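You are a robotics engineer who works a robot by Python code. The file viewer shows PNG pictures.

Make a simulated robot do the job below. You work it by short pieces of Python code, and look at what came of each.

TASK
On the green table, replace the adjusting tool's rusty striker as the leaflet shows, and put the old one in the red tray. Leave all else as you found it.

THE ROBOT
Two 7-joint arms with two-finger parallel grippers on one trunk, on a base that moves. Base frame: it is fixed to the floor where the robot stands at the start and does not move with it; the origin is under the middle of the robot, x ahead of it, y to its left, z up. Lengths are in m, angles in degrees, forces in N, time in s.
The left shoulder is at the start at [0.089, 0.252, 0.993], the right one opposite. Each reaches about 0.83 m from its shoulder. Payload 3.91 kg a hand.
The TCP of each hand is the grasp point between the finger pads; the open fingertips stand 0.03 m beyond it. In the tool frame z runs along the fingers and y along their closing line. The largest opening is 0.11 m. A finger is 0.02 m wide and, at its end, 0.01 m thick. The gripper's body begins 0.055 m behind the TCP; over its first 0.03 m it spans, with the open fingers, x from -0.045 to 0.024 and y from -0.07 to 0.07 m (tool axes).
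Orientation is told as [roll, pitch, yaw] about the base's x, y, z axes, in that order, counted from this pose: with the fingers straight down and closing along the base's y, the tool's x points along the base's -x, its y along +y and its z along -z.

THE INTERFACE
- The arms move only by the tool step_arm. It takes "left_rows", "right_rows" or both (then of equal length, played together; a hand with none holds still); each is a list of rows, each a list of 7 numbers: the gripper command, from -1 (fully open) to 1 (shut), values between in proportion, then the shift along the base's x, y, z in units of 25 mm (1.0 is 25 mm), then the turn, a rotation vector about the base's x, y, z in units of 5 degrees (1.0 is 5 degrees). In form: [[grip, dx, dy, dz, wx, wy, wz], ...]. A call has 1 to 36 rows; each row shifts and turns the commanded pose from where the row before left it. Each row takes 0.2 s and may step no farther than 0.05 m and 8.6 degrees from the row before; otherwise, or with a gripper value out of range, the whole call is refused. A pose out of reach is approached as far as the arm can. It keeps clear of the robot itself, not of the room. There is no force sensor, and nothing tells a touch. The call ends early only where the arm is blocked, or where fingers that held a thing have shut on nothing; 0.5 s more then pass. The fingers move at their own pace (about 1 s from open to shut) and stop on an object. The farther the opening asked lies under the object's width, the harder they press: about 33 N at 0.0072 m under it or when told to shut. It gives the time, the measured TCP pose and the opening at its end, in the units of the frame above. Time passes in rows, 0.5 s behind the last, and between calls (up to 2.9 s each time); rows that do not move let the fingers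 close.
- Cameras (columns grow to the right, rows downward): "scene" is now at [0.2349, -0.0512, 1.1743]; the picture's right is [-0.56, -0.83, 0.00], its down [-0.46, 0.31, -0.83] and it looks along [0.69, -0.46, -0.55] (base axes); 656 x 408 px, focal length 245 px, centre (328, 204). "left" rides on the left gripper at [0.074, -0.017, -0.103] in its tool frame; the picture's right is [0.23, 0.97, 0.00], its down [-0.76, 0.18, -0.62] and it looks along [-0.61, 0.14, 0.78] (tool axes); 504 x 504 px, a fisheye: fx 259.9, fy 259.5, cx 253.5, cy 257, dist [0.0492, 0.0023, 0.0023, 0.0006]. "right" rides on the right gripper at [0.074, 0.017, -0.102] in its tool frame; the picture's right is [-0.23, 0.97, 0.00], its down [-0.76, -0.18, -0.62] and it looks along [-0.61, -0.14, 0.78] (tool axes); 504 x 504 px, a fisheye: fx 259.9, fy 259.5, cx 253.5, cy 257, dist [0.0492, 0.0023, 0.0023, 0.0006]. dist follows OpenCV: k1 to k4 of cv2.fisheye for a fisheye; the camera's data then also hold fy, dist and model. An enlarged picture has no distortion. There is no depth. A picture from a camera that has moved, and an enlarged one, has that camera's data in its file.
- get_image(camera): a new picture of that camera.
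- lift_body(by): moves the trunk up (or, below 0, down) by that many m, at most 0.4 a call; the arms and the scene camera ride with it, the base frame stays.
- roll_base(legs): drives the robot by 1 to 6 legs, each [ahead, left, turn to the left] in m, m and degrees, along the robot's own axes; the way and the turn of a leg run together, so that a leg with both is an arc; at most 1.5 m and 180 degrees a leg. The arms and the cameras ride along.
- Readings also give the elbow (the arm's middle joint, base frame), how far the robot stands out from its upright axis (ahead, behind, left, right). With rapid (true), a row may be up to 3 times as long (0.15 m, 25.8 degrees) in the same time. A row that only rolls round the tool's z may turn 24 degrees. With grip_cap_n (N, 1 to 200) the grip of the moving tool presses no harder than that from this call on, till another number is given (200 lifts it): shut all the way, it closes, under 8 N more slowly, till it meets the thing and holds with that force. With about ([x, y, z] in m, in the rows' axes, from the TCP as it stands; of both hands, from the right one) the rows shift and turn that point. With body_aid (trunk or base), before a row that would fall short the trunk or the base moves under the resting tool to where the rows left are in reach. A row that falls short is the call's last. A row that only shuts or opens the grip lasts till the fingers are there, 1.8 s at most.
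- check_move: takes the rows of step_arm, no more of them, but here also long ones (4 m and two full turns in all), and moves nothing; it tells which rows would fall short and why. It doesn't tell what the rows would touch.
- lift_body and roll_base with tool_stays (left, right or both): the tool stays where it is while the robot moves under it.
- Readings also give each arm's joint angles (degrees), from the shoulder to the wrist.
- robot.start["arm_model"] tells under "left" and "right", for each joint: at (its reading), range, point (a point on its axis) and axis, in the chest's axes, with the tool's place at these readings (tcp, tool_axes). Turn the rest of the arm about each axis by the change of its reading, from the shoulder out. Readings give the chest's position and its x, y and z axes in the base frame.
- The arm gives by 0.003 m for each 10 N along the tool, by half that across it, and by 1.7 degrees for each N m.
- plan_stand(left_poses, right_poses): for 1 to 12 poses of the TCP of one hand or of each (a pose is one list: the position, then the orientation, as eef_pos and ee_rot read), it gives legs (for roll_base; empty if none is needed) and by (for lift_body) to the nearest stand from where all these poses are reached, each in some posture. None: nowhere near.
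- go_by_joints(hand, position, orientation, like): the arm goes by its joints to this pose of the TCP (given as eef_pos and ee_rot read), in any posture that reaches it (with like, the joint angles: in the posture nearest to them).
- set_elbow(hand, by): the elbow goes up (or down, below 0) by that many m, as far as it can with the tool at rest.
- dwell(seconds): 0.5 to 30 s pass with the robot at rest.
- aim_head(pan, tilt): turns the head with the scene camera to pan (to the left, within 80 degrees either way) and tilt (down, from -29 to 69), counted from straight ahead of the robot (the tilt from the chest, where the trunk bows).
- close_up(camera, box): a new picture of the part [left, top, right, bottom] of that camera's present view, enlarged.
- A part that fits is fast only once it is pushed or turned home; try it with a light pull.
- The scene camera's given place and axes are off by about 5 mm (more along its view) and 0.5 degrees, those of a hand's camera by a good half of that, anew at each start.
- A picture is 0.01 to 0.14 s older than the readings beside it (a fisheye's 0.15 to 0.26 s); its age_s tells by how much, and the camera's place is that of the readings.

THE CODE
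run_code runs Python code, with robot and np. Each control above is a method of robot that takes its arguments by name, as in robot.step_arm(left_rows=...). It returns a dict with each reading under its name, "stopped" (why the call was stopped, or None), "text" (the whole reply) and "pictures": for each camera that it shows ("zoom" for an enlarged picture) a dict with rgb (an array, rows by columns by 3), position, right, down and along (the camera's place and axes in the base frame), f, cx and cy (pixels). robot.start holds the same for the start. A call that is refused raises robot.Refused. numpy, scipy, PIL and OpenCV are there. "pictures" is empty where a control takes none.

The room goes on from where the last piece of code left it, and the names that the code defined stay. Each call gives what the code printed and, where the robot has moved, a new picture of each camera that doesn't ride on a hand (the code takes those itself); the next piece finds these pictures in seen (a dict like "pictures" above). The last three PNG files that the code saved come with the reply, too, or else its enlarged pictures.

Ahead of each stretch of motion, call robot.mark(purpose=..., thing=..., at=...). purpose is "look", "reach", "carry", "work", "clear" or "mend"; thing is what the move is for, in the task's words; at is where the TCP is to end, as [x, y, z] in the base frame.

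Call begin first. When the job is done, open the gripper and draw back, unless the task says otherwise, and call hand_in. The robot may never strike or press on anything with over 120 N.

Request:
begin()

```text
The code runs in /workdir/runs/start0.
time: 0.0
left_eef_pos: [0.3526, 0.3258, 1.0709]
left_ee_rot: [0.0, -0.1, 0.1]
left_width: 0.1098
left_joint angles: [41.5, 132.1, 24.2, 117.8, -39.5, 91.9, -143.8]
left_elbow: [0.0958, 0.4867, 1.2276]
right_eef_pos: [0.3337, -0.3702, 1.111]
right_ee_rot: [0.1, 0.0, 0.0]
right_width: 0.1101
right_joint angles: [40.0, 120.3, 35.8, 111.5, -44.4, 109.6, -141.2]
right_elbow: [0.0988, -0.5299, 1.1771]
trunk travel left (down, up): [-0.252, 0.263]
robot x, y, heading: [0.0037, -0.0012, 0.0]
stands out: [0.412, 0.321, 0.572, 0.611]
chest position: [0.0732, 0.0013, 1.0044]
chest axes: [[0.8078, 0.0, -0.5895], [0.0, 1.0, 0.0], [0.5895, 0.0, 0.8078]]
head pan, tilt: [-33.9, 33.5]
at 0 s; pictures: scene
```

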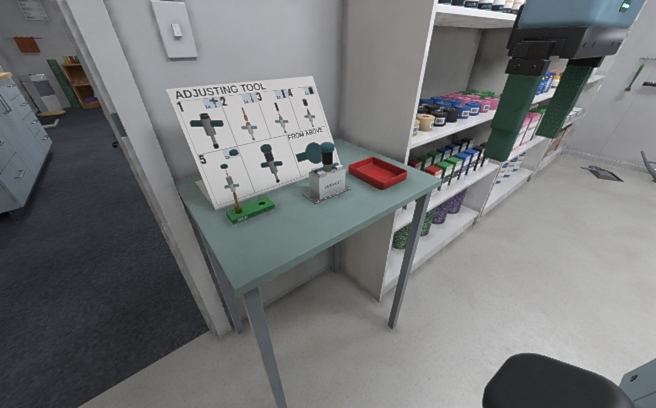

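```python
from PIL import Image
def save(p,name):
    Image.fromarray(p['rgb']).save(name)
print(robot.start.keys())
r=robot.close_up(camera='scene',box=[160,70,350,210]); save(r['pictures']['zoom'],'a.png'); print(r['text'])
r=robot.close_up(camera='scene',box=[290,130,420,215]); save(r['pictures']['zoom'],'b.png')
r=robot.close_up(camera='scene',box=[205,165,295,230]); save(r['pictures']['zoom'],'c.png')
print(robot.start['arm_model'])
```

```text
dict_keys(['stopped', 'text', 'time', 'left_eef_pos', 'left_ee_rot', 'left_width', 'left_joint angles', 'left_elbow', 'right_eef_pos', 'right_ee_rot', 'right_width', 'right_joint angles', 'right_elbow', 'trunk travel left (down, up)', 'robot x, y, heading', 'stands out', 'chest position', 'chest axes', 'head pan, tilt', 'pictures', 'arm_model'])
2.91 times; it has an f, cx and cy of its own
{'left': {'at': [41.51, 132.07, 24.22, 117.77, -39.5, 91.85, -143.83], 'range': [[-66.0, 170.0], [-23.0, 147.0], [-147.0, 147.0], [2.0, 144.0], [-164.0, 164.0], [-115.0, 115.0], [-172.0, 172.0]], 'point': [[0.02, 0.182, 0.0], [0.02, 0.252, 0.0], [-0.0243, 0.3261, 0.0501], [-0.1134, 0.4908, 0.192], [-0.0563, 0.4487, 0.2663], [0.0759, 0.3257, 0.3714], [0.1084, 0.3257, 0.327]], 'axis': [[0.0, -1.0, 0.0], [0.7488, 0.0, 0.6628], [0.4441, -0.7423, -0.5018], [0.7558, 0.6111, -0.235], [-0.6326, 0.5891, -0.5027], [0.4759, 0.8078, 0.3478], [-0.5902, 0.0001, 0.8072]], 'slides': [False, False, False, False, False, False, False], 'tcp': [0.1881, 0.3256, 0.218], 'tool_axes': [[-0.8072, -0.001, -0.5902], [-0.0007, 1.0, -0.0007], [0.5902, -0.0001, -0.8072]]}, 'right': {'at': [40.0, 120.26, 35.77, 111.48, -44.44, 109.61, -141.2], 'range': [[-66.0, 170.0], [-23.0, 147.0], [-147.0, 147.0], [2.0, 144.0], [-164.0, 164.0], [-115.0, 115.0], [-172.0, 172.0]], 'point':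 [[0.02, -0.182, 0.0], [0.02, -0.252, 0.0], [-0.0123, -0.3382, 0.0385], [-0.0789, -0.5306, 0.1557], [-0.0459, -0.4934, 0.2457], [0.0366, -0.3701, 0.3927], [0.069, -0.3701, 0.3483]], 'axis': [[0.0, -1.0, 0.0], [-0.766, 0.0, -0.6428], [-0.324, -0.8637, 0.386], [-0.8983, 0.4089, 0.161], [0.3949, 0.5905, 0.7038], [-0.5065, 0.7791, -0.3694], [0.5895, 0.0002, -0.8077]], 'slides': [False, False, False, False, False, False, False], 'tcp': [0.1486, -0.37, 0.2392], 'tool_axes': [[-0.8077, -0.0004, -0.5895], [-0.0005, 1.0, 0.0], [0.5895, 0.0002, -0.8077]]}}
at 0 s; pictures: a.png, b.png, c.png
```

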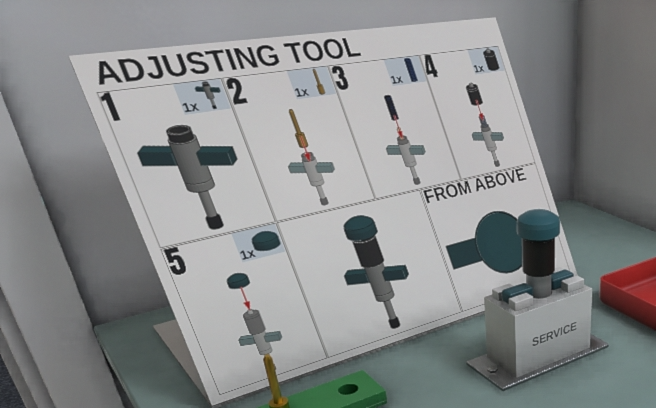

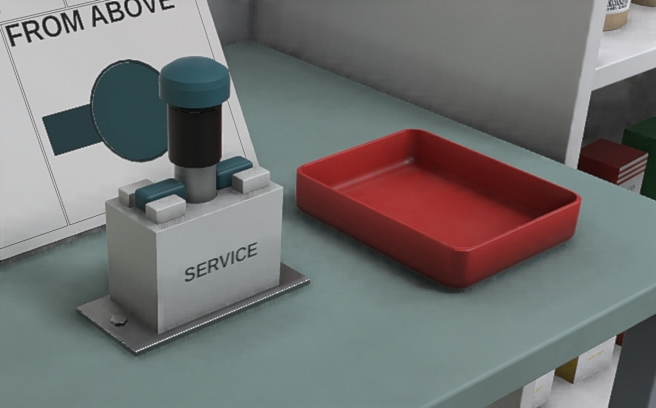

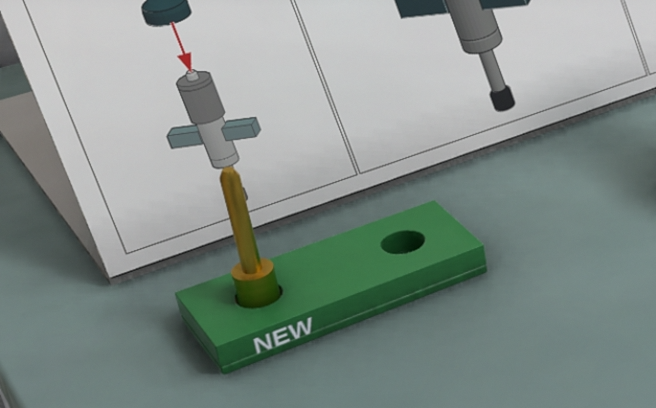

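```python
ims=[]
for b in ([180,88,245,150],[220,84,285,146],[262,78,327,140],[200,132,265,200],[240,122,305,190],[280,115,345,180]):
    r=robot.close_up(camera='scene',box=b); ims.append(r['pictures']['zoom']['rgb']); print(r['text'], ims[-1].shape)
Image.fromarray(np.hstack(ims[:2])).save('a.png')
Image.fromarray(np.hstack([ims[2]])).save('b.png')
Image.fromarray(np.hstack(ims[3:5])).save('c.png')
p=robot.start['pictures']['scene']; print({k:v for k,v in p.items() if k!='rgb'})
```

```text
6.58 times; it has an f, cx and cy of its own (408, 656, 3)
6.58 times; it has an f, cx and cy of its own (408, 656, 3)
6.58 times; it has an f, cx and cy of its own (408, 656, 3)
6.00 times; it has an f, cx and cy of its own (408, 656, 3)
6.00 times; it has an f, cx and cy of its own (408, 656, 3)
6.28 times; it has an f, cx and cy of its own (408, 656, 3)
{'position': array([ 0.2349, -0.0512,  1.1743]), 'right': array([-0.5574, -0.8303,  0.    ]), 'down': array([-0.4582,  0.3076, -0.8339]), 'along': array([ 0.6924, -0.4648, -0.5519]), 'f': 245.4, 'cx': 328.0, 'cy': 204.0, 'age_s': 0.027}
at 0 s; pictures: a.png, b.png, c.png
```

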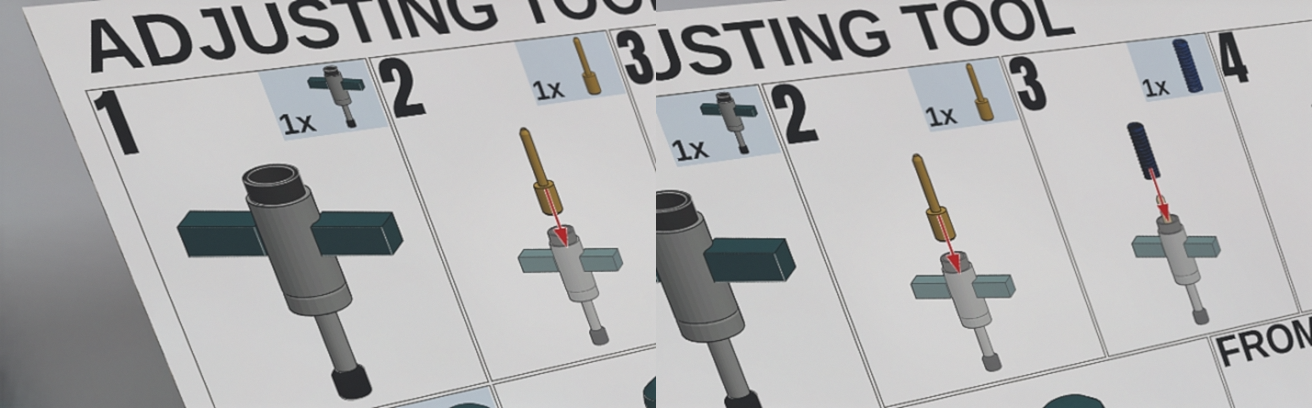

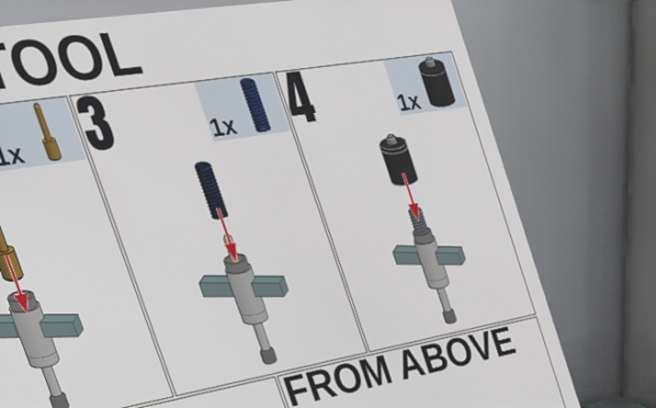

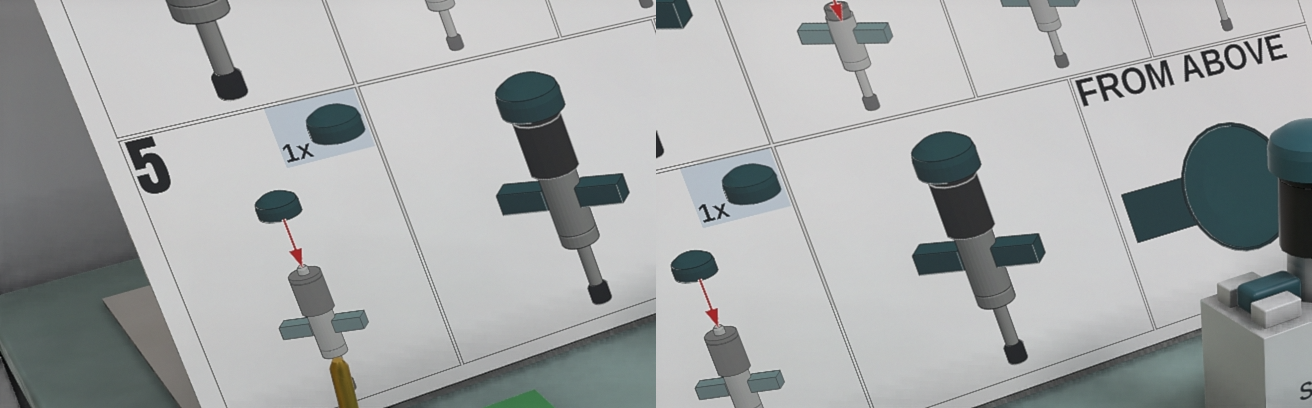

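```python
import cv2
def ray(p,u,v):
    if p.get('dist') is not None and 'fy' in p and np.any(np.array(p['dist'])!=0):
        K=np.array([[p['f'],0,p['cx']],[0,p['fy'],p['cy']],[0,0,1.]])
        x,y=cv2.fisheye.undistortPoints(np.array([[[u,v]]],float),K,np.array(p['dist'],float))[0,0]
    else:
        x=(u-p['cx'])/p['f']; y=(v-p['cy'])/p['f']
    d=np.array(p['along'])+x*np.array(p['right'])+y*np.array(p['down'])
    return np.array(p['position']),d/np.linalg.norm(d)
def atz(p,u,v,z):
    o,d=ray(p,u,v); return o+d*(z-o[2])/d[2]
def proj(p,X):
    X=np.array(X,float)-np.array(p['position'])
    c=np.stack([X@np.array(p['right']),X@np.array(p['down']),X@np.array(p['along'])],-1)
    if p.get('dist') is not None and 'fy' in p and np.any(np.array(p['dist'])!=0):
        K=np.array([[p['f'],0,p['cx']],[0,p['fy'],p['cy']],[0,0,1.]])
        return cv2.fisheye.projectPoints(c.reshape(-1,1,3),np.zeros(3),np.zeros(3),K,np.array(p['dist'],float))[0].reshape(c.shape[:-1]+(2,))
    return np.stack([p['cx']+p['f']*c[...,0]/c[...,2],p['cy']+p['f']*c[...,1]/c[...,2]],-1)
def tri(rays):
    A=np.zeros((3,3));b=np.zeros(3)
    for o,d in rays:
        M=np.eye(3)-np.outer(d,d);A+=M;b+=M@o
    X=np.linalg.solve(A,b)
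    return X,[np.linalg.norm(np.cross(X-o,d)) for o,d in rays]
np.set_printoptions(precision=4,suppress=True)
S0=robot.start['pictures']['scene']
Z0={}
for n,b in dict(foot=[360,290,420,340],corner=[400,160,460,205],tool=[295,135,365,210],new=[215,175,285,230],tray=[345,150,415,195],table=[160,120,460,310]).items():
    Z0[n]=robot.close_up(camera='scene',box=b)['pictures']['zoom']
Image.fromarray(np.hstack([Z0['foot']['rgb'],Z0['corner']['rgb']])).save('a.png')
Image.fromarray(np.hstack([Z0['tool']['rgb'],Z0['new']['rgb']])).save('b.png')
Image.fromarray(np.hstack([Z0['tray']['rgb'],Z0['table']['rgb']])).save('c.png')
print(atz(S0,392,328,0))
for z in (0.65,0.7,0.75,0.8):
    print(z,atz(S0,441,181,z),atz(S0,236,289,z),atz(S0,176,180,z),atz(S0,327,197,z))
```

```text
[ 0.6156 -0.6857  0.    ]
0.65 [ 0.7647 -1.0206  0.65  ] [ 0.698  -0.0805  0.65  ] [ 1.4415 -0.0296  0.65  ] [ 0.9375 -0.518   0.65  ]
0.7 [ 0.7141 -0.9282  0.7   ] [ 0.6539 -0.0777  0.7   ] [ 1.3265 -0.0316  0.7   ] [ 0.8705 -0.4735  0.7   ]
0.75 [ 0.6636 -0.8357  0.75  ] [ 0.6097 -0.0749  0.75  ] [ 1.2114 -0.0337  0.75  ] [ 0.8035 -0.429   0.75  ]
0.8 [ 0.6131 -0.7433  0.8   ] [ 0.5655 -0.0721  0.8   ] [ 1.0963 -0.0358  0.8   ] [ 0.7365 -0.3844  0.8   ]
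at 0 s; pictures: a.png, b.png, c.png
```

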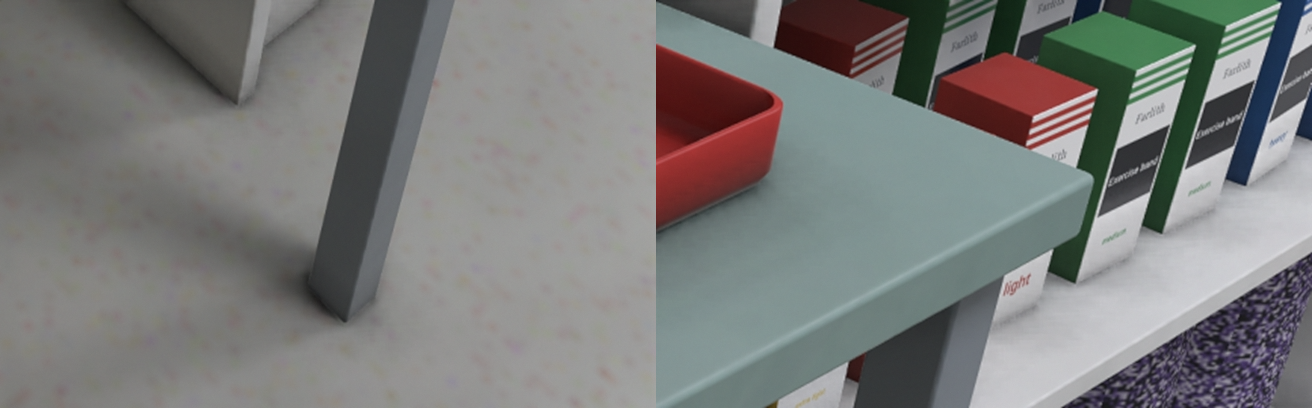

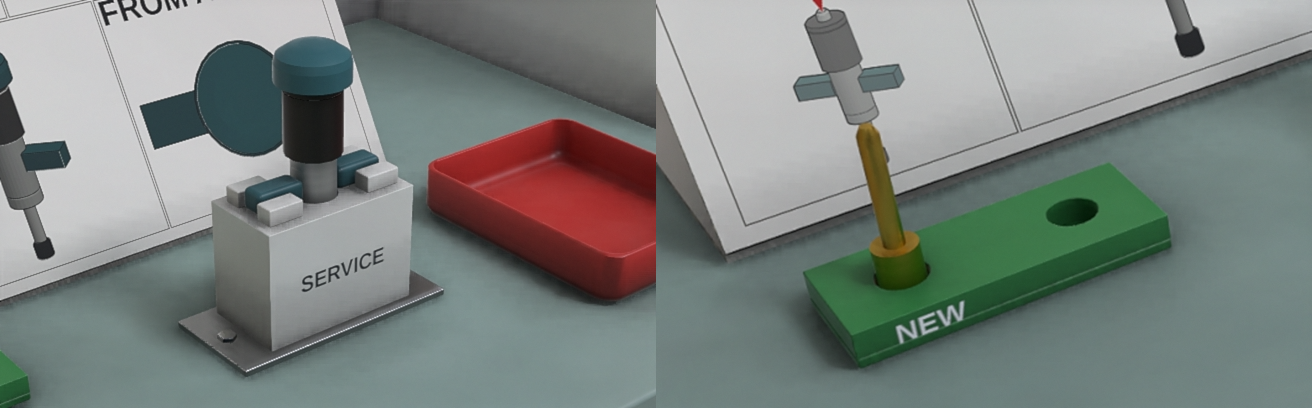

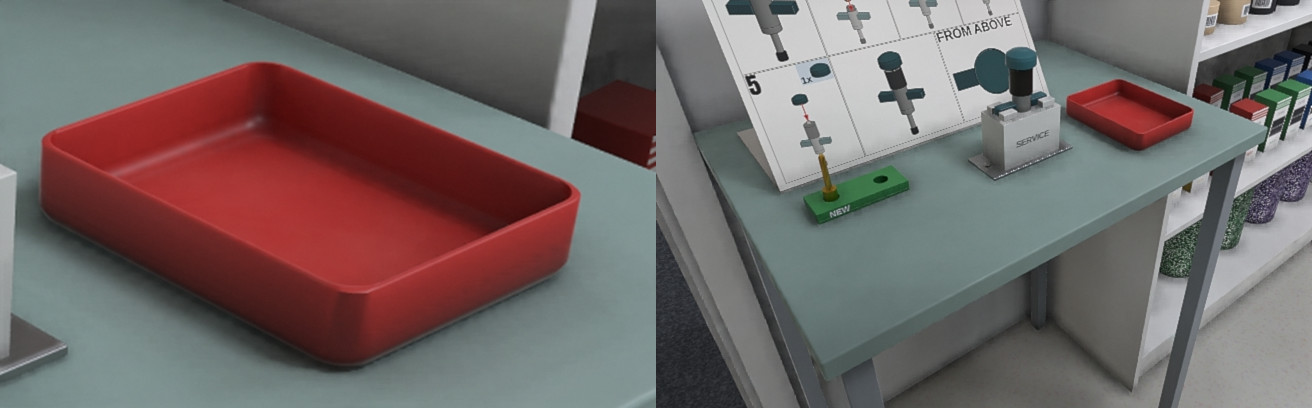

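```python
for z in (0.45,0.55,0.65):
    print(z,atz(S0,484,395,z),atz(S0,520,354,z),atz(S0,570,362,z),atz(S0,625,395,z))
print('shelf foot',atz(Z0['foot'],240,103,0),atz(S0,500,200,0), 'leg',atz(Z0['foot'],345,321,0))
F=atz(Z0['foot'],345,321,0)
o,d=ray(Z0['corner'],965-656,300)
t=((F-o)[:2]@d[:2])/(d[:2]@d[:2]);print(o+t*d)
print('cabinet',atz(S0,622,378,0),atz(S0,622,378,0.7))
help(robot.plan_stand)
help(robot.step_arm)
help(robot.check_move)
```

```text
0.45 [ 0.2237 -0.5055  0.45  ] [ 0.2187 -0.6832  0.45  ] [ 0.1336 -0.7733  0.45  ] [ 0.0305 -0.7932  0.45  ]
0.55 [ 0.2252 -0.4427  0.55  ] [ 0.2209 -0.596   0.55  ] [ 0.1476 -0.6736  0.55  ] [ 0.0588 -0.6907  0.55  ]
0.65 [ 0.2268 -0.38    0.65  ] [ 0.2232 -0.5087  0.65  ] [ 0.1616 -0.5739  0.65  ] [ 0.087  -0.5883  0.65  ]
shelf foot [ 0.7537 -0.7322  0.    ] [ 0.9094 -2.3456  0.    ] leg [ 0.6105 -0.6811  0.    ]
[ 0.6099 -0.6814  0.7769]
cabinet [-0.0736 -1.3264  0.    ] [ 0.1103 -0.5663  0.7   ]
Help on function call in module __main__:

call(**given)

Help on function call in module __main__:

call(**given)

Help on function call in module __main__:

call(**given)
at 0 s; pictures: none, as the robot has not moved
```

```python
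robot.mark(purpose='look',thing='floor and stool beside the green table',at=[0.3337,-0.3702,1.111])
r=robot.aim_head(pan=-60,tilt=60); print(r['text'])
S1=robot.get_image(camera='scene')['pictures']['scene']
Image.fromarray(S1['rgb']).resize((1312,816),Image.LANCZOS).save('a.png')
print({k:v for k,v in S1.items() if k!='rgb'})
```

```text
time: 1.3
left_eef_pos: [0.3526, 0.3259, 1.071]
left_ee_rot: [0.0, -0.1, 0.1]
left_width: 0.1098
left_joint angles: [41.5, 132.1, 24.2, 117.8, -39.5, 91.9, -143.8]
left_elbow: [0.0958, 0.4867, 1.2276]
right_eef_pos: [0.3337, -0.3702, 1.111]
right_ee_rot: [0.1, 0.0, 0.0]
right_width: 0.1101
right_joint angles: [40.0, 120.3, 35.8, 111.5, -44.4, 109.6, -141.2]
right_elbow: [0.0988, -0.5299, 1.1771]
trunk travel left (down, up): [-0.252, 0.263]
robot x, y, heading: [0.0037, -0.0012, 0.0]
stands out: [0.408, 0.321, 0.572, 0.611]
chest position: [0.0732, 0.0013, 1.0044]
chest axes: [[0.8078, 0.0, -0.5895], [0.0, 1.0, 0.0], [0.5895, 0.0, 0.8078]]
head pan, tilt: [-60.0, 60.0]
{'position': array([ 0.1928, -0.0593,  1.1366]), 'right': array([-0.8661, -0.4999,  0.    ]), 'down': array([-0.4329,  0.7499, -0.5002]), 'along': array([ 0.2501, -0.4332, -0.8659]), 'f': 245.4, 'cx': 328.0, 'cy': 204.0, 'age_s': 0.032}
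at 1 s; pictures: scene, a.png
```

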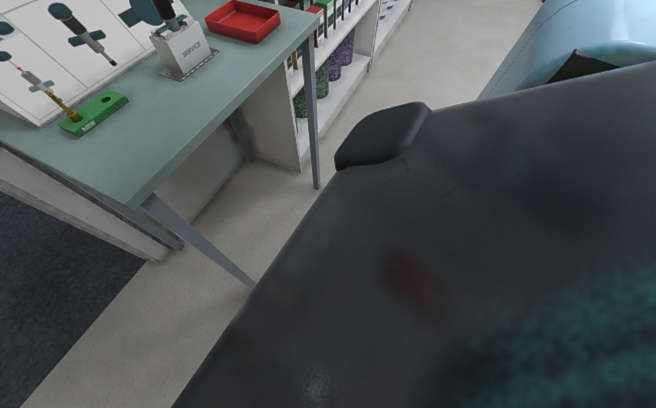

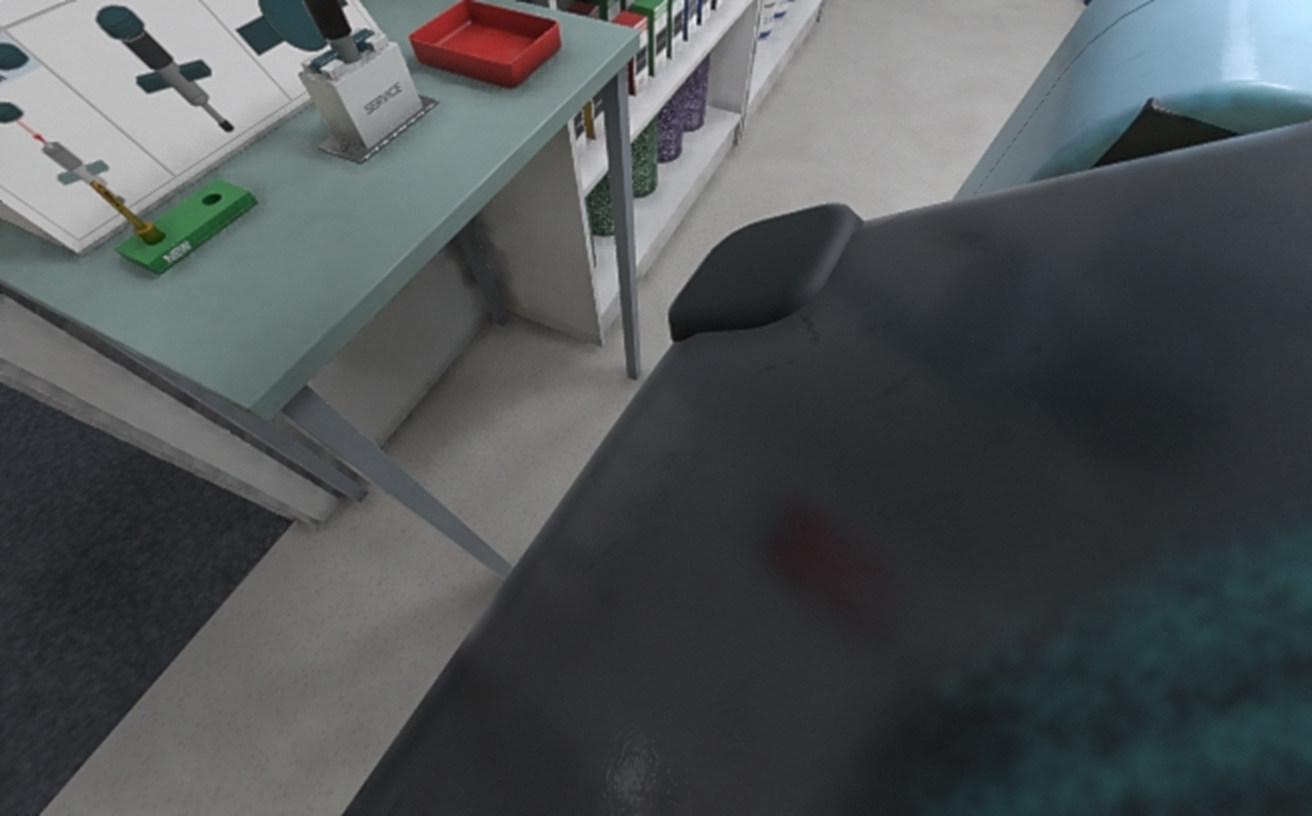

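```python
R0=robot.get_image(camera='right')['pictures']['right']; L0=robot.get_image(camera='left')['pictures']['left']
Image.fromarray(np.hstack([L0['rgb'],R0['rgb']])).save('a.png')
print({k:v for k,v in R0.items() if k!='rgb'})
print({k:v for k,v in L0.items() if k!='rgb'})
Z1={}
for n,b in dict(tool=[135,0,245,90],new=[40,75,140,145],tray=[200,0,330,60]).items():
    Z1[n]=robot.close_up(camera='scene',box=b)['pictures']['zoom']
Image.fromarray(np.hstack([Z1['tool']['rgb'],Z1['new']['rgb']])).save('b.png')
```

```text
{'position': array([ 0.261 , -0.3524,  1.2138]), 'right': array([ 0.2264,  0.974 , -0.0002]), 'down': array([ 0.7617, -0.1769,  0.6234]), 'along': array([ 0.6072, -0.1413, -0.7819]), 'f': 259.9, 'cx': 253.5, 'cy': 257.0, 'fy': 259.5, 'dist': array([0.0492, 0.0023, 0.0023, 0.0006]), 'model': 'fisheye', 'age_s': 0.185}
{'position': array([0.279 , 0.3088, 1.1721]), 'right': array([-0.2284,  0.9735, -0.    ]), 'down': array([0.7608, 0.1786, 0.6239]), 'along': array([ 0.6074,  0.1424, -0.7815]), 'f': 259.9, 'cx': 253.5, 'cy': 257.0, 'fy': 259.5, 'dist': array([0.0492, 0.0023, 0.0023, 0.0006]), 'model': 'fisheye', 'age_s': 0.225}
at 1 s; pictures: a.png, b.png
```

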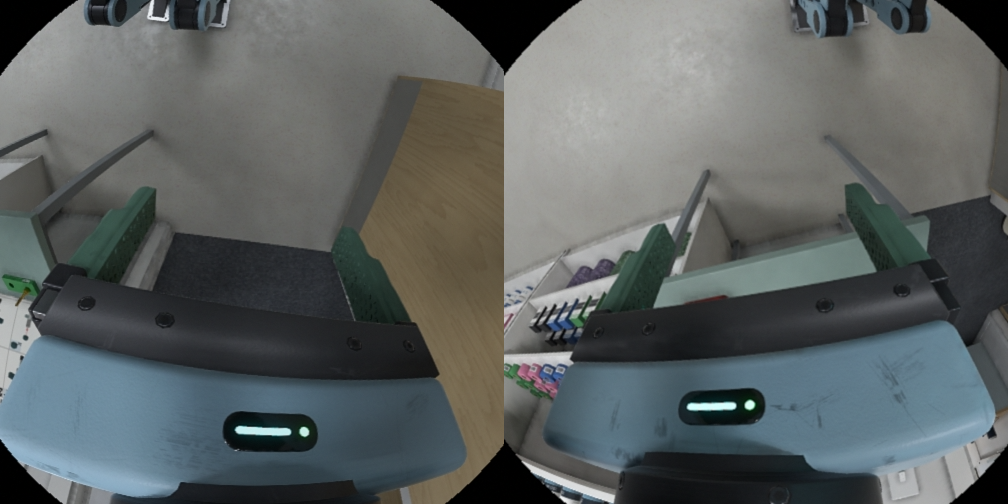

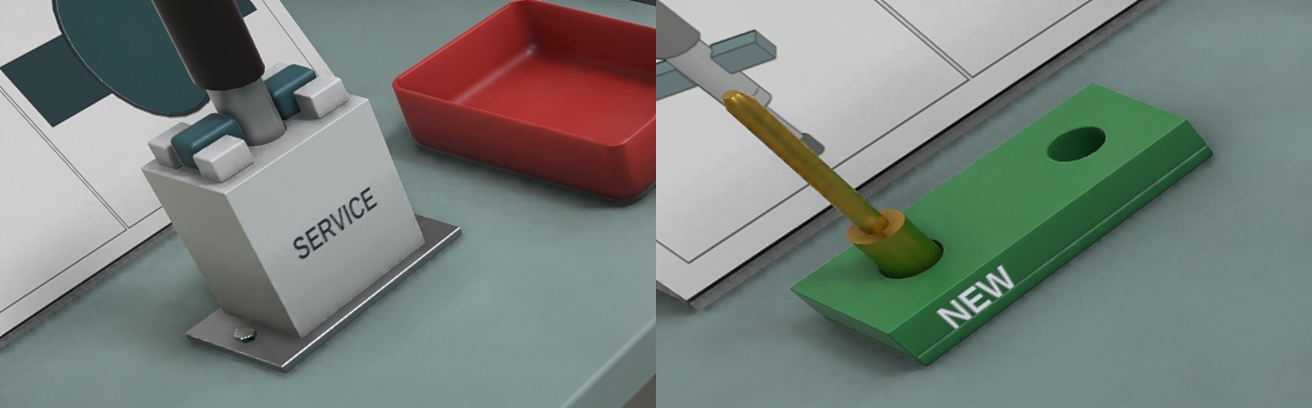

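```python
zt=0.80
def atxy(p,u,v,P):
    o,d=ray(p,u,v); t=((np.array(P)[:2]-o[:2])@d[:2])/(d[:2]@d[:2]); return o+t*d
T=Z0['tool']
for n,uv in dict(plate_fl=(245,373),plate_fr=(444,291),plate_bl=(179,323),blk_fl=(273,350),blk_fr=(409,293),blk_bl=(218,303)).items():
    print(n,atz(T,*uv,zt+0.003))
fl=atz(T,273,350,zt+0.003); top=atxy(T,269,236,fl);print('top',top)
for uv in [(269,236),(413,182),(212,201),(318,195)]: print(atz(T,*uv,top[2]))
c=(atz(T,413,182,top[2])+atz(T,212,201,top[2]))/2;print('c',c)
for uv in [(313,45),(313,80),(314,152)]: print(atxy(T,*uv,c))
dist=np.dot(c+[0,0,0.08]-T['position'],T['along'])
print('cap d',80/T['f']*dist,'sleeve',61/T['f']*dist,'body',44/T['f']*dist)
N=Z0['new']
for uv in [(860,366),(1171,244)]: print('green',atz(N,uv[0]-656,uv[1],zt))
g=atz(N,860-656,366,zt); gt=atxy(N,851-656,333,g);print(gt)
for uv in [(901,274),(1072,212),(803,272),(1111,164)]: print('green top',atz(N,uv[0]-656,uv[1],gt[2]))
h=atz(N,901-656,274,gt[2]);print(atxy(N,895-656,245,h),atxy(N,866-656,122,h))
dist=np.dot(h-N['position'],N['along']);print(50/N['f']*dist,22/N['f']*dist)
print('leaflet',atz(S0,216,209,zt),atz(S0,300,181,zt))
Tr=Z0['tray']
for uv in [(345,365),(570,258),(42,215)]: print('tray',atz(Tr,*uv,zt))
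print(tri([ray(Z0['new'],866-656,122),ray(Z1['new'],730-656,93)]))
print(tri([ray(Z0['new'],860-656,366),ray(Z1['new'],925-656,365)]))
print(tri([ray(T,245,373),ray(Z1['tool'],285,369)]))
print('table corner',tri([ray(S0,235,290),ray(S1,124,204),ray(R0,929-504,218),ray(L0,32,216)]))
print('base front',atz(R0,832-504,35,0.05),atz(L0,190,28,0.05))
```

```text
plate_fl [ 0.7229 -0.3349  0.803 ]
plate_fr [ 0.7321 -0.4701  0.803 ]
plate_bl [ 0.7842 -0.3308  0.803 ]
blk_fl [ 0.7333 -0.3582  0.803 ]
blk_fr [ 0.7412 -0.4526  0.803 ]
blk_bl [ 0.7908 -0.3589  0.803 ]
top [ 0.7337 -0.3576  0.8694]
[ 0.7337 -0.3576  0.8694]
[ 0.7433 -0.4537  0.8694]
[ 0.783  -0.3538  0.8694]
[ 0.7584 -0.4032  0.8694]
c [ 0.7632 -0.4038  0.8694]
[ 0.7633 -0.4035  0.9482]
[ 0.7633 -0.4035  0.9303]
[ 0.7631 -0.4039  0.8916]
cap d 0.039183447206245996 sleeve 0.02987737849476257 body 0.021550895963435297
green [ 0.759  -0.1228  0.8   ]
green [ 0.7681 -0.2375  0.8   ]
[ 0.759  -0.1228  0.8137]
green top [ 0.7832 -0.1465  0.8137]
green top [ 0.7874 -0.2094  0.8137]
green top [ 0.8031 -0.119   0.8137]
green top [ 0.8105 -0.2337  0.8137]
[ 0.7831 -0.1469  0.8256] [ 0.7831 -0.1472  0.8739]
0.017112478385081332 0.007529490489435785
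leaflet [ 0.8517 -0.1036  0.8   ] [ 0.8661 -0.3664  0.8   ]
tray [ 0.6762 -0.5434  0.8   ]
tray [ 0.6867 -0.6654  0.8   ]
tray [ 0.8206 -0.5281  0.8   ]
(array([ 0.748 , -0.1396,  0.8927]), [np.float64(0.0015321517903142555), np.float64(0.0015321517903142325)])
(array([ 0.7223, -0.1164,  0.8258]), [np.float64(0.0014932190857708247), np.float64(0.0014932190857708891)])
(array([ 0.699 , -0.3202,  0.821 ]), [np.float64(0.0007444896994145202), np.float64(0.0007444896994144753)])
table corner (array([ 0.5548, -0.0677,  0.8126]), [np.float64(0.0020008852167020057), np.float64(0.0019465974014833524), np.float64(0.0015647173240388179), np.float64(0.002008577939648321)])
base front [ 0.1349 -0.0205  0.05  ] [0.1261 0.0263 0.05  ]
at 1 s; pictures: none, as the robot has not moved
```

```python
from scipy.spatial.transform import Rotation as Rot
from scipy.optimize import least_squares
AM=robot.start['arm_model']
R_0=np.diag([-1.,1,-1])
def Rof(rpy): return Rot.from_euler('xyz',rpy,degrees=True).as_matrix()@R_0
def rpyof(R): return Rot.from_matrix(R@R_0.T).as_euler('xyz',degrees=True)
def fk(h,q,cp,ca):
    m=AM[h];R=np.eye(3);t=np.zeros(3);pts=[]
    for i in range(7):
        p=np.array(m['point'][i]);a=np.array(m['axis'][i]);a=a/np.linalg.norm(a)
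        pts.append(R@p+t)
        Ri=Rot.from_rotvec(a*np.radians(q[i]-m['at'][i])).as_matrix()
        t=t+R@(p-Ri@p);R=R@Ri
    C=np.array(ca).T
    return C@(R@np.array(m['tcp'])+t)+cp, C@R@np.array(m['tool_axes']).T,[C@p+cp for p in pts]
st=robot.start
for h in ('left','right'):
    p,R,pts=fk(h,st[h+'_joint angles'],np.array(st['chest position']),st['chest axes']);print(p,rpyof(R),pts[3],pts[5])
def ik(h,P,R,q0,cp,ca,w=0.0002):
    rg=np.array(AM[h]['range'])
    def f(q):
        p,Rr,_=fk(h,q,cp,ca)
        return np.r_[(p-P)*10,Rot.from_matrix(Rr@R.T).as_rotvec()*2,(q-q0)[:6]*w]
    s=least_squares(f,np.clip(q0,rg[:,0]+1,rg[:,1]-1),bounds=(rg[:,0],rg[:,1]))
    return s.x,np.linalg.norm(s.fun[:6])
ca=st['chest axes']
for base in ([0.22,-0.40],[0.26,-0.40]):
  cp=np.array(st['chest position'])+[base[0],base[1],0]
  print(base)
  for h,yaw in (('left',90),('right',-90)):
    for n,P in dict(tool=[0.74,-0.39,0.94],hi=[0.74,-0.39,1.03],new=[0.76,-0.143,0.89],tray=[0.71,-0.56,0.87],park=[0.65,-0.3,0.85]).items():
        q,e=ik(h,np.array(P),Rof([0,0,yaw]),np.array(st[h+'_joint angles']),cp,ca)
        print(h,n,q.round(0),round(e,3),fk(h,q,cp,ca)[2][3])
print(robot.plan_stand(left_poses=[[0.74,-0.39,0.94,0,0,90],[0.76,-0.143,0.89,0,0,90],[0.71,-0.56,0.87,0,0,90]],right_poses=[[0.74,-0.39,0.94,0,0,-90],[0.74,-0.39,1.03,0,0,-90]]))
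```

```text
[0.3534 0.327  1.0694] [0.0651 0.0308 0.0838] [0.0948 0.492  1.2265] [0.3535 0.3268 1.2595]
[ 0.3341 -0.3684  1.1102] [-0.0038 -0.0052  0.062 ] [ 0.1012 -0.5292  1.1769] [ 0.3341 -0.3684  1.3002]
[0.22, -0.4]
left tool [-36. 147.  90. 107. -75.  78. -15.] 0.874 [0.5912 0.0094 1.0812]
left hi [-26. 147.  90. 103. -65.  80. -18.] 0.976 [0.57   0.0094 1.1319]
left new [ -6. 147.  36. 100. -52.  66. -51.] 0.0 [0.5217 0.0199 1.1897]
left tray [-49. 147.  90. 118. -89.  55.  -4.] 2.026 [0.6038 0.0094 1.0173]
left park [-46. 147.  90. 120. -82.  89.  -3.] 0.033 [0.6018 0.0094 1.035 ]
right tool [-37. 147.  90. 108. -75.  75. -14.] 0.993 [ 0.5916 -0.8068  1.08  ]
right hi [-26. 147.  90. 104. -65.  78. -17.] 1.091 [ 0.5704 -0.8068  1.131 ]
right new [-50. 147.  90. 115. -92.  45.  -5.] 2.859 [ 0.604  -0.8068  1.0137]
right tray [-18. 147.  56. 110. -65.  70. -26.] 0.0 [ 0.5555 -0.811   1.1519]
right park [-49. 147.  90. 123. -88.  63.   1.] 1.479 [ 0.6039 -0.8068  1.0158]
[0.26, -0.4]
left tool [-35. 147.  90. 112. -73.  78. -10.] 0.784 [0.6285 0.0094 1.0895]
left hi [-23. 147.  90. 107. -62.  81. -14.] 0.874 [0.604  0.0094 1.1424]
left new [  1. 147.  30. 109. -50.  61. -49.] 0.0 [0.5355 0.022  1.213 ]
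left tray [-48. 147.  90. 122. -88.  55.   0.] 1.978 [0.6435 0.0094 1.0206]
left park [-43. 147.  88. 127. -80.  88.   4.] 0.007 [0.64   0.0094 1.0461]
right tool [-35. 147.  90. 113. -73.  76.  -9.] 0.906 [ 0.6289 -0.8068  1.0882]
right hi [-24. 147.  90. 108. -62.  78. -13.] 0.992 [ 0.6045 -0.8068  1.1416]
right new [-49. 147.  90. 119. -91.  46.  -2.] 2.793 [ 0.6438 -0.8068  1.0167]
right tray [-11. 147.  51. 119. -63.  65. -23.] 0.0 [ 0.5762 -0.8123  1.1772]
right park [-49. 147.  90. 128. -88.  63.   6.] 1.463 [ 0.6436 -0.8068  1.0188]
{'stopped': None, 'text': 'legs: [[0.3, -0.45, 0.0]]\nby: 0.1', 'legs': [[0.3, -0.45, 0.0]], 'by': 0.1, 'pictures': {}}
at 1 s; pictures: scene
```

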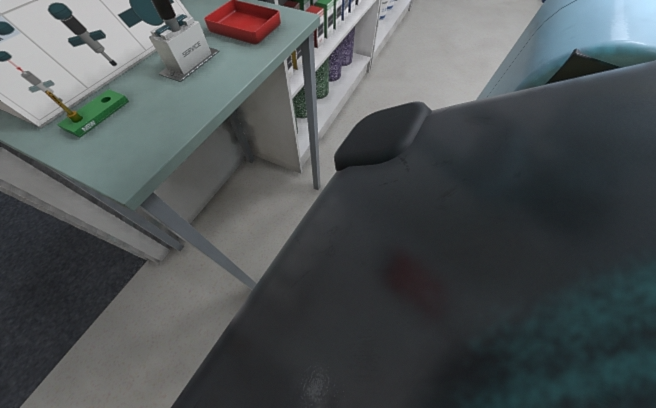

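```python
rng=np.random.default_rng(0)
def margin(h,q):
    rg=np.array(AM[h]['range']); return np.minimum(q-rg[:,0],rg[:,1]-q)
def allik(h,P,R,cp,ca,n=14):
    rg=np.array(AM[h]['range']);out=[]
    for i in range(n):
        q,e=ik(h,np.array(P),R,rng.uniform(rg[:,0],rg[:,1]),cp,ca,w=0.00002)
        if e<0.005: out.append(q)
    out.sort(key=lambda q:-margin(h,q)[:6].min());return out
def cax(p): return Rot.from_euler('y',p,degrees=True).as_matrix().T
import time
t0=time.time()
for cp,pit in (([0.29,-0.40,1.004],36),([0.29,-0.40,1.10],30),([0.22,-0.40,1.004],36)):
  print(cp,pit)
  for h,yaw in (('left',90),):
    for n,P in dict(tool=[0.74,-0.39,0.94],hi=[0.74,-0.39,1.03],new=[0.76,-0.143,0.89],tray=[0.71,-0.56,0.87],park=[0.65,-0.3,0.85]).items():
        o=allik(h,P,Rof([0,0,yaw]),np.array(cp),cax(pit),n=8)
        for q in o[:2]: print(h,n,q.round(0),fk(h,q,np.array(cp),cax(pit))[2][3].round(2))
        if not o: print(n,'none')
print(time.time()-t0)
```

```text
[0.29, -0.4, 1.004] 36
left tool [147.  12. -94.  84. -70.  92. -18.] [ 0.62 -0.11  1.11]
left tool [128.   9. -69.  84. -90. 112. -15.] [ 0.64 -0.12  1.02]
left hi [ 160.    9. -100.   74.  -56.   95.  -26.] [ 0.58 -0.13  1.18]
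left new [-44. 132.  92.  99.  98. -98. 142.] [0.55 0.08 1.03]
left new [ 158.   44. -119.   99.  111.  -81.  138.] [0.53 0.06 1.12]
left tray [ 114.  -22.  -58.   62. -120.  115.  -17.] [ 0.6  -0.3   0.94]
left tray [ 114.  -22.  -58.   61.   60. -115.  163.] [ 0.6  -0.3   0.94]
left park [ 145.   31. -102.  119.  -77.   81.   -6.] [ 0.59 -0.    1.08]
left park [ 154.   29. -112.  119.  108.  -72.  172.] [ 0.58 -0.01  1.12]
[0.29, -0.4, 1.1] 30
left tool [ 136.   12. -104.   89.  -74.   80.  -16.] [ 0.63 -0.11  1.18]
left tool [ 137.   12. -105.   89.  107.  -80.  164.] [ 0.63 -0.11  1.18]
left hi [ 144.   12. -100.   85.  114.  -88.  161.] [ 0.61 -0.11  1.22]
left hi [ 145.   12. -101.   85.  -65.   87.  -20.] [ 0.61 -0.11  1.23]
left new [-23. 147.  35. 101. 119. -56. 134.] [0.55 0.02 1.24]
left new [-23. 147.  34. 101. 119. -55. 134.] [0.55 0.02 1.24]
left tray [ 131.  -18. -111.   63.  -69.   73.  -14.] [ 0.61 -0.28  1.14]
left tray [  91.  -23.  -54.   63.   41. -113.  156.] [ 0.58 -0.3   0.96]
left park [ 125.   31. -105.  119.  -92.   77.   -2.] [ 0.61 -0.    1.11]
left park [ 107.   32.  -85.  119. -100.   93.   -4.] [0.6  0.   1.03]
[0.22, -0.4, 1.004] 36
left tool [ 126.    2.  -62.   64.   77. -115.  149.] [ 0.57 -0.16  1.01]
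left tool [ 126.    2.  -62.   64. -103.  115.  -31.] [ 0.57 -0.16  1.01]
left hi [145.   0. -79.  51. -82. 111. -36.] [ 0.55 -0.18  1.11]
left hi [ 141.   -1.  -70.   51.   90. -115.  144.] [ 0.55 -0.18  1.09]
left new [137.  38. -92.  79. -82.  96. -49.] [0.51 0.04 1.04]
left new [ 167.  -22.  147.   79.   42.   67. -117.] [ 0.49 -0.26  1.18]
tray none
left park [137.  29. -96. 104. -81.  88. -16.] [ 0.54 -0.01  1.05]
left park [ 109.   24.  -61.  104.   79. -115.  164.] [ 0.54 -0.04  0.92]
12.772324323654175
at 1 s; pictures: none, as the robot has not moved
```

```python
robot.mark(purpose='reach',thing='adjusting tool on the green table',at=[0.56,-0.65,1.21])
r=robot.lift_body(by=0.1); print(r['text'])
```

```text
time: 3.1
left_eef_pos: [0.355, 0.3255, 1.169]
left_ee_rot: [-0.1, -0.2, 0.0]
left_width: 0.1098
left_joint angles: [24.1, 124.8, 39.8, 114.4, -45.3, 99.1, -137.0]
left_elbow: [0.1184, 0.5144, 1.2892]
right_eef_pos: [0.3357, -0.371, 1.2099]
right_ee_rot: [0.1, 0.1, 0.0]
right_width: 0.1101
right_joint angles: [28.4, 120.4, 41.2, 108.2, -46.1, 110.7, -141.2]
right_elbow: [0.1063, -0.5294, 1.2743]
trunk travel left (down, up): [-0.352, 0.163]
robot x, y, heading: [0.0037, -0.0012, 0.0]
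stands out: [0.406, 0.306, 0.595, 0.609]
chest position: [0.0552, 0.0006, 1.0977]
chest axes: [[0.8603, 0.0001, -0.5098], [0.0, 1.0, 0.0001], [0.5098, -0.0001, 0.8603]]
head pan, tilt: [-60.0, 60.0]
at 3 s; pictures: scene
```

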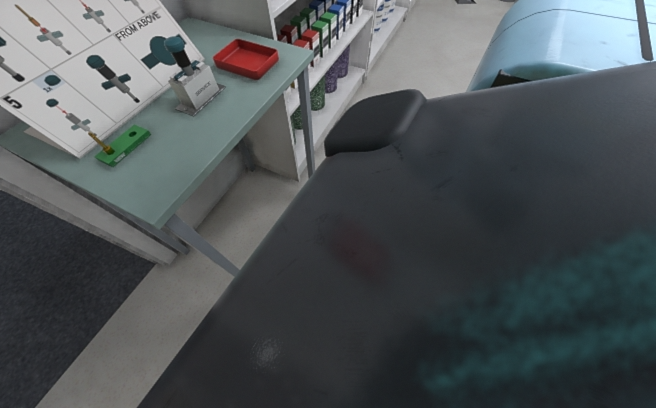

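```python
S2=seen['scene']
Z2={}
for n,b in dict(tool=[145,30,250,120],new=[70,110,170,172]).items():
    Z2[n]=robot.close_up(camera='scene',box=b)['pictures']['zoom']
r=robot.roll_base(legs=[[0.235,-0.27,0]]); print(r['text'])
r=robot.aim_head(pan=-15,tilt=48); print(r['text'])
S3=robot.get_image(camera='scene')['pictures']['scene']
print({k:v for k,v in S3.items() if k!='rgb'})
Image.fromarray(np.hstack([Z2['tool']['rgb'],Z2['new']['rgb']])).save('b.png')
```

```text
time: 6.6
left_eef_pos: [0.5875, 0.056, 1.1704]
left_ee_rot: [-0.1, -0.1, -0.3]
left_width: 0.1098
left_joint angles: [24.2, 124.7, 39.8, 114.5, -45.2, 99.2, -137.0]
left_elbow: [0.3546, 0.2429, 1.2889]
right_eef_pos: [0.5647, -0.6404, 1.2104]
right_ee_rot: [0.0, 0.0, -0.3]
right_width: 0.1101
right_joint angles: [28.4, 120.4, 41.2, 108.2, -46.1, 110.7, -141.2]
right_elbow: [0.3307, -0.796, 1.2712]
trunk travel left (down, up): [-0.352, 0.163]
robot x, y, heading: [0.2353, -0.2659, -0.3]
stands out: [0.405, 0.306, 0.596, 0.608]
chest position: [0.2879, -0.2697, 1.098]
chest axes: [[0.8604, -0.0046, -0.5095], [0.0052, 1.0, -0.0002], [0.5095, -0.0025, 0.8604]]
head pan, tilt: [-60.0, 60.0]
time: 8.1
left_eef_pos: [0.5877, 0.0556, 1.1704]
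left_ee_rot: [-0.1, -0.1, -0.3]
left_width: 0.1098
left_joint angles: [24.2, 124.7, 39.8, 114.5, -45.2, 99.2, -137.0]
left_elbow: [0.3546, 0.2429, 1.2889]
right_eef_pos: [0.5649, -0.6408, 1.2103]
right_ee_rot: [0.0, 0.0, -0.3]
right_width: 0.1101
right_joint angles: [28.4, 120.4, 41.2, 108.2, -46.1, 110.7, -141.2]
right_elbow: [0.3335, -0.7969, 1.2717]
trunk travel left (down, up): [-0.352, 0.163]
robot x, y, heading: [0.2354, -0.266, -0.3]
stands out: [0.405, 0.306, 0.595, 0.609]
chest position: [0.2881, -0.27, 1.0979]
chest axes: [[0.8604, -0.0045, -0.5097], [0.0052, 1.0, 0.0], [0.5097, -0.0027, 0.8604]]
head pan, tilt: [-15.0, 48.1]
{'position': array([ 0.4421, -0.2911,  1.2528]), 'right': array([-0.2638, -0.9646,  0.    ]), 'down': array([-0.7176,  0.1963, -0.6682]), 'along': array([ 0.6446, -0.1763, -0.744 ]), 'f': 245.4, 'cx': 328.0, 'cy': 204.0, 'age_s': 0.048}
at 8 s; pictures: scene, b.png
```

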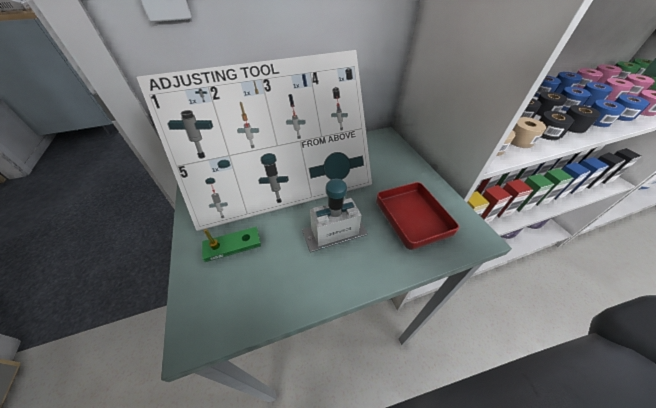

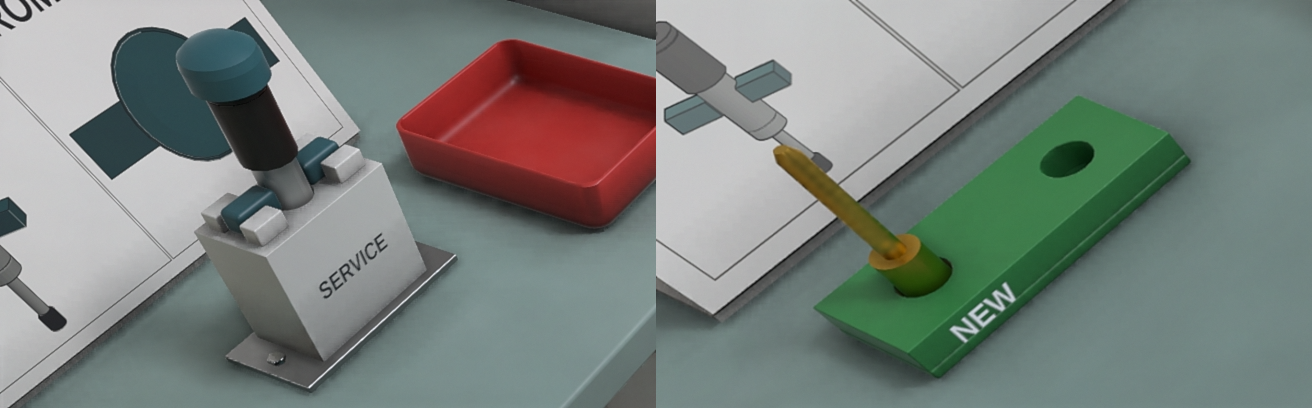

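```python
def zoom(cam,b): return robot.close_up(camera=cam,box=[float(x) for x in b])['pictures']['zoom']
def big(p,s=2): 
    a=p['rgb'] if isinstance(p,dict) else p
    return cv2.resize(a,None,fx=s,fy=s,interpolation=cv2.INTER_CUBIC)
Z3={}
for n,b in dict(tool=[290,172,385,256],new=[185,215,275,270],l4=[305,62,365,125],l5=[180,155,245,220],l23=[230,75,310,140],fin=[240,145,305,205]).items():
    Z3[n]=zoom('scene',b)
Image.fromarray(big(Z3['tool'])).save('a.png')
Image.fromarray(big(Z3['new'])).save('b.png')
Image.fromarray(np.vstack([np.hstack([Z3['l23']['rgb'],Z3['l4']['rgb']]),np.hstack([Z3['l5']['rgb'],Z3['fin']['rgb']])])).save('c.png')
```

```text
at 8 s; pictures: a.png, b.png, c.png
```

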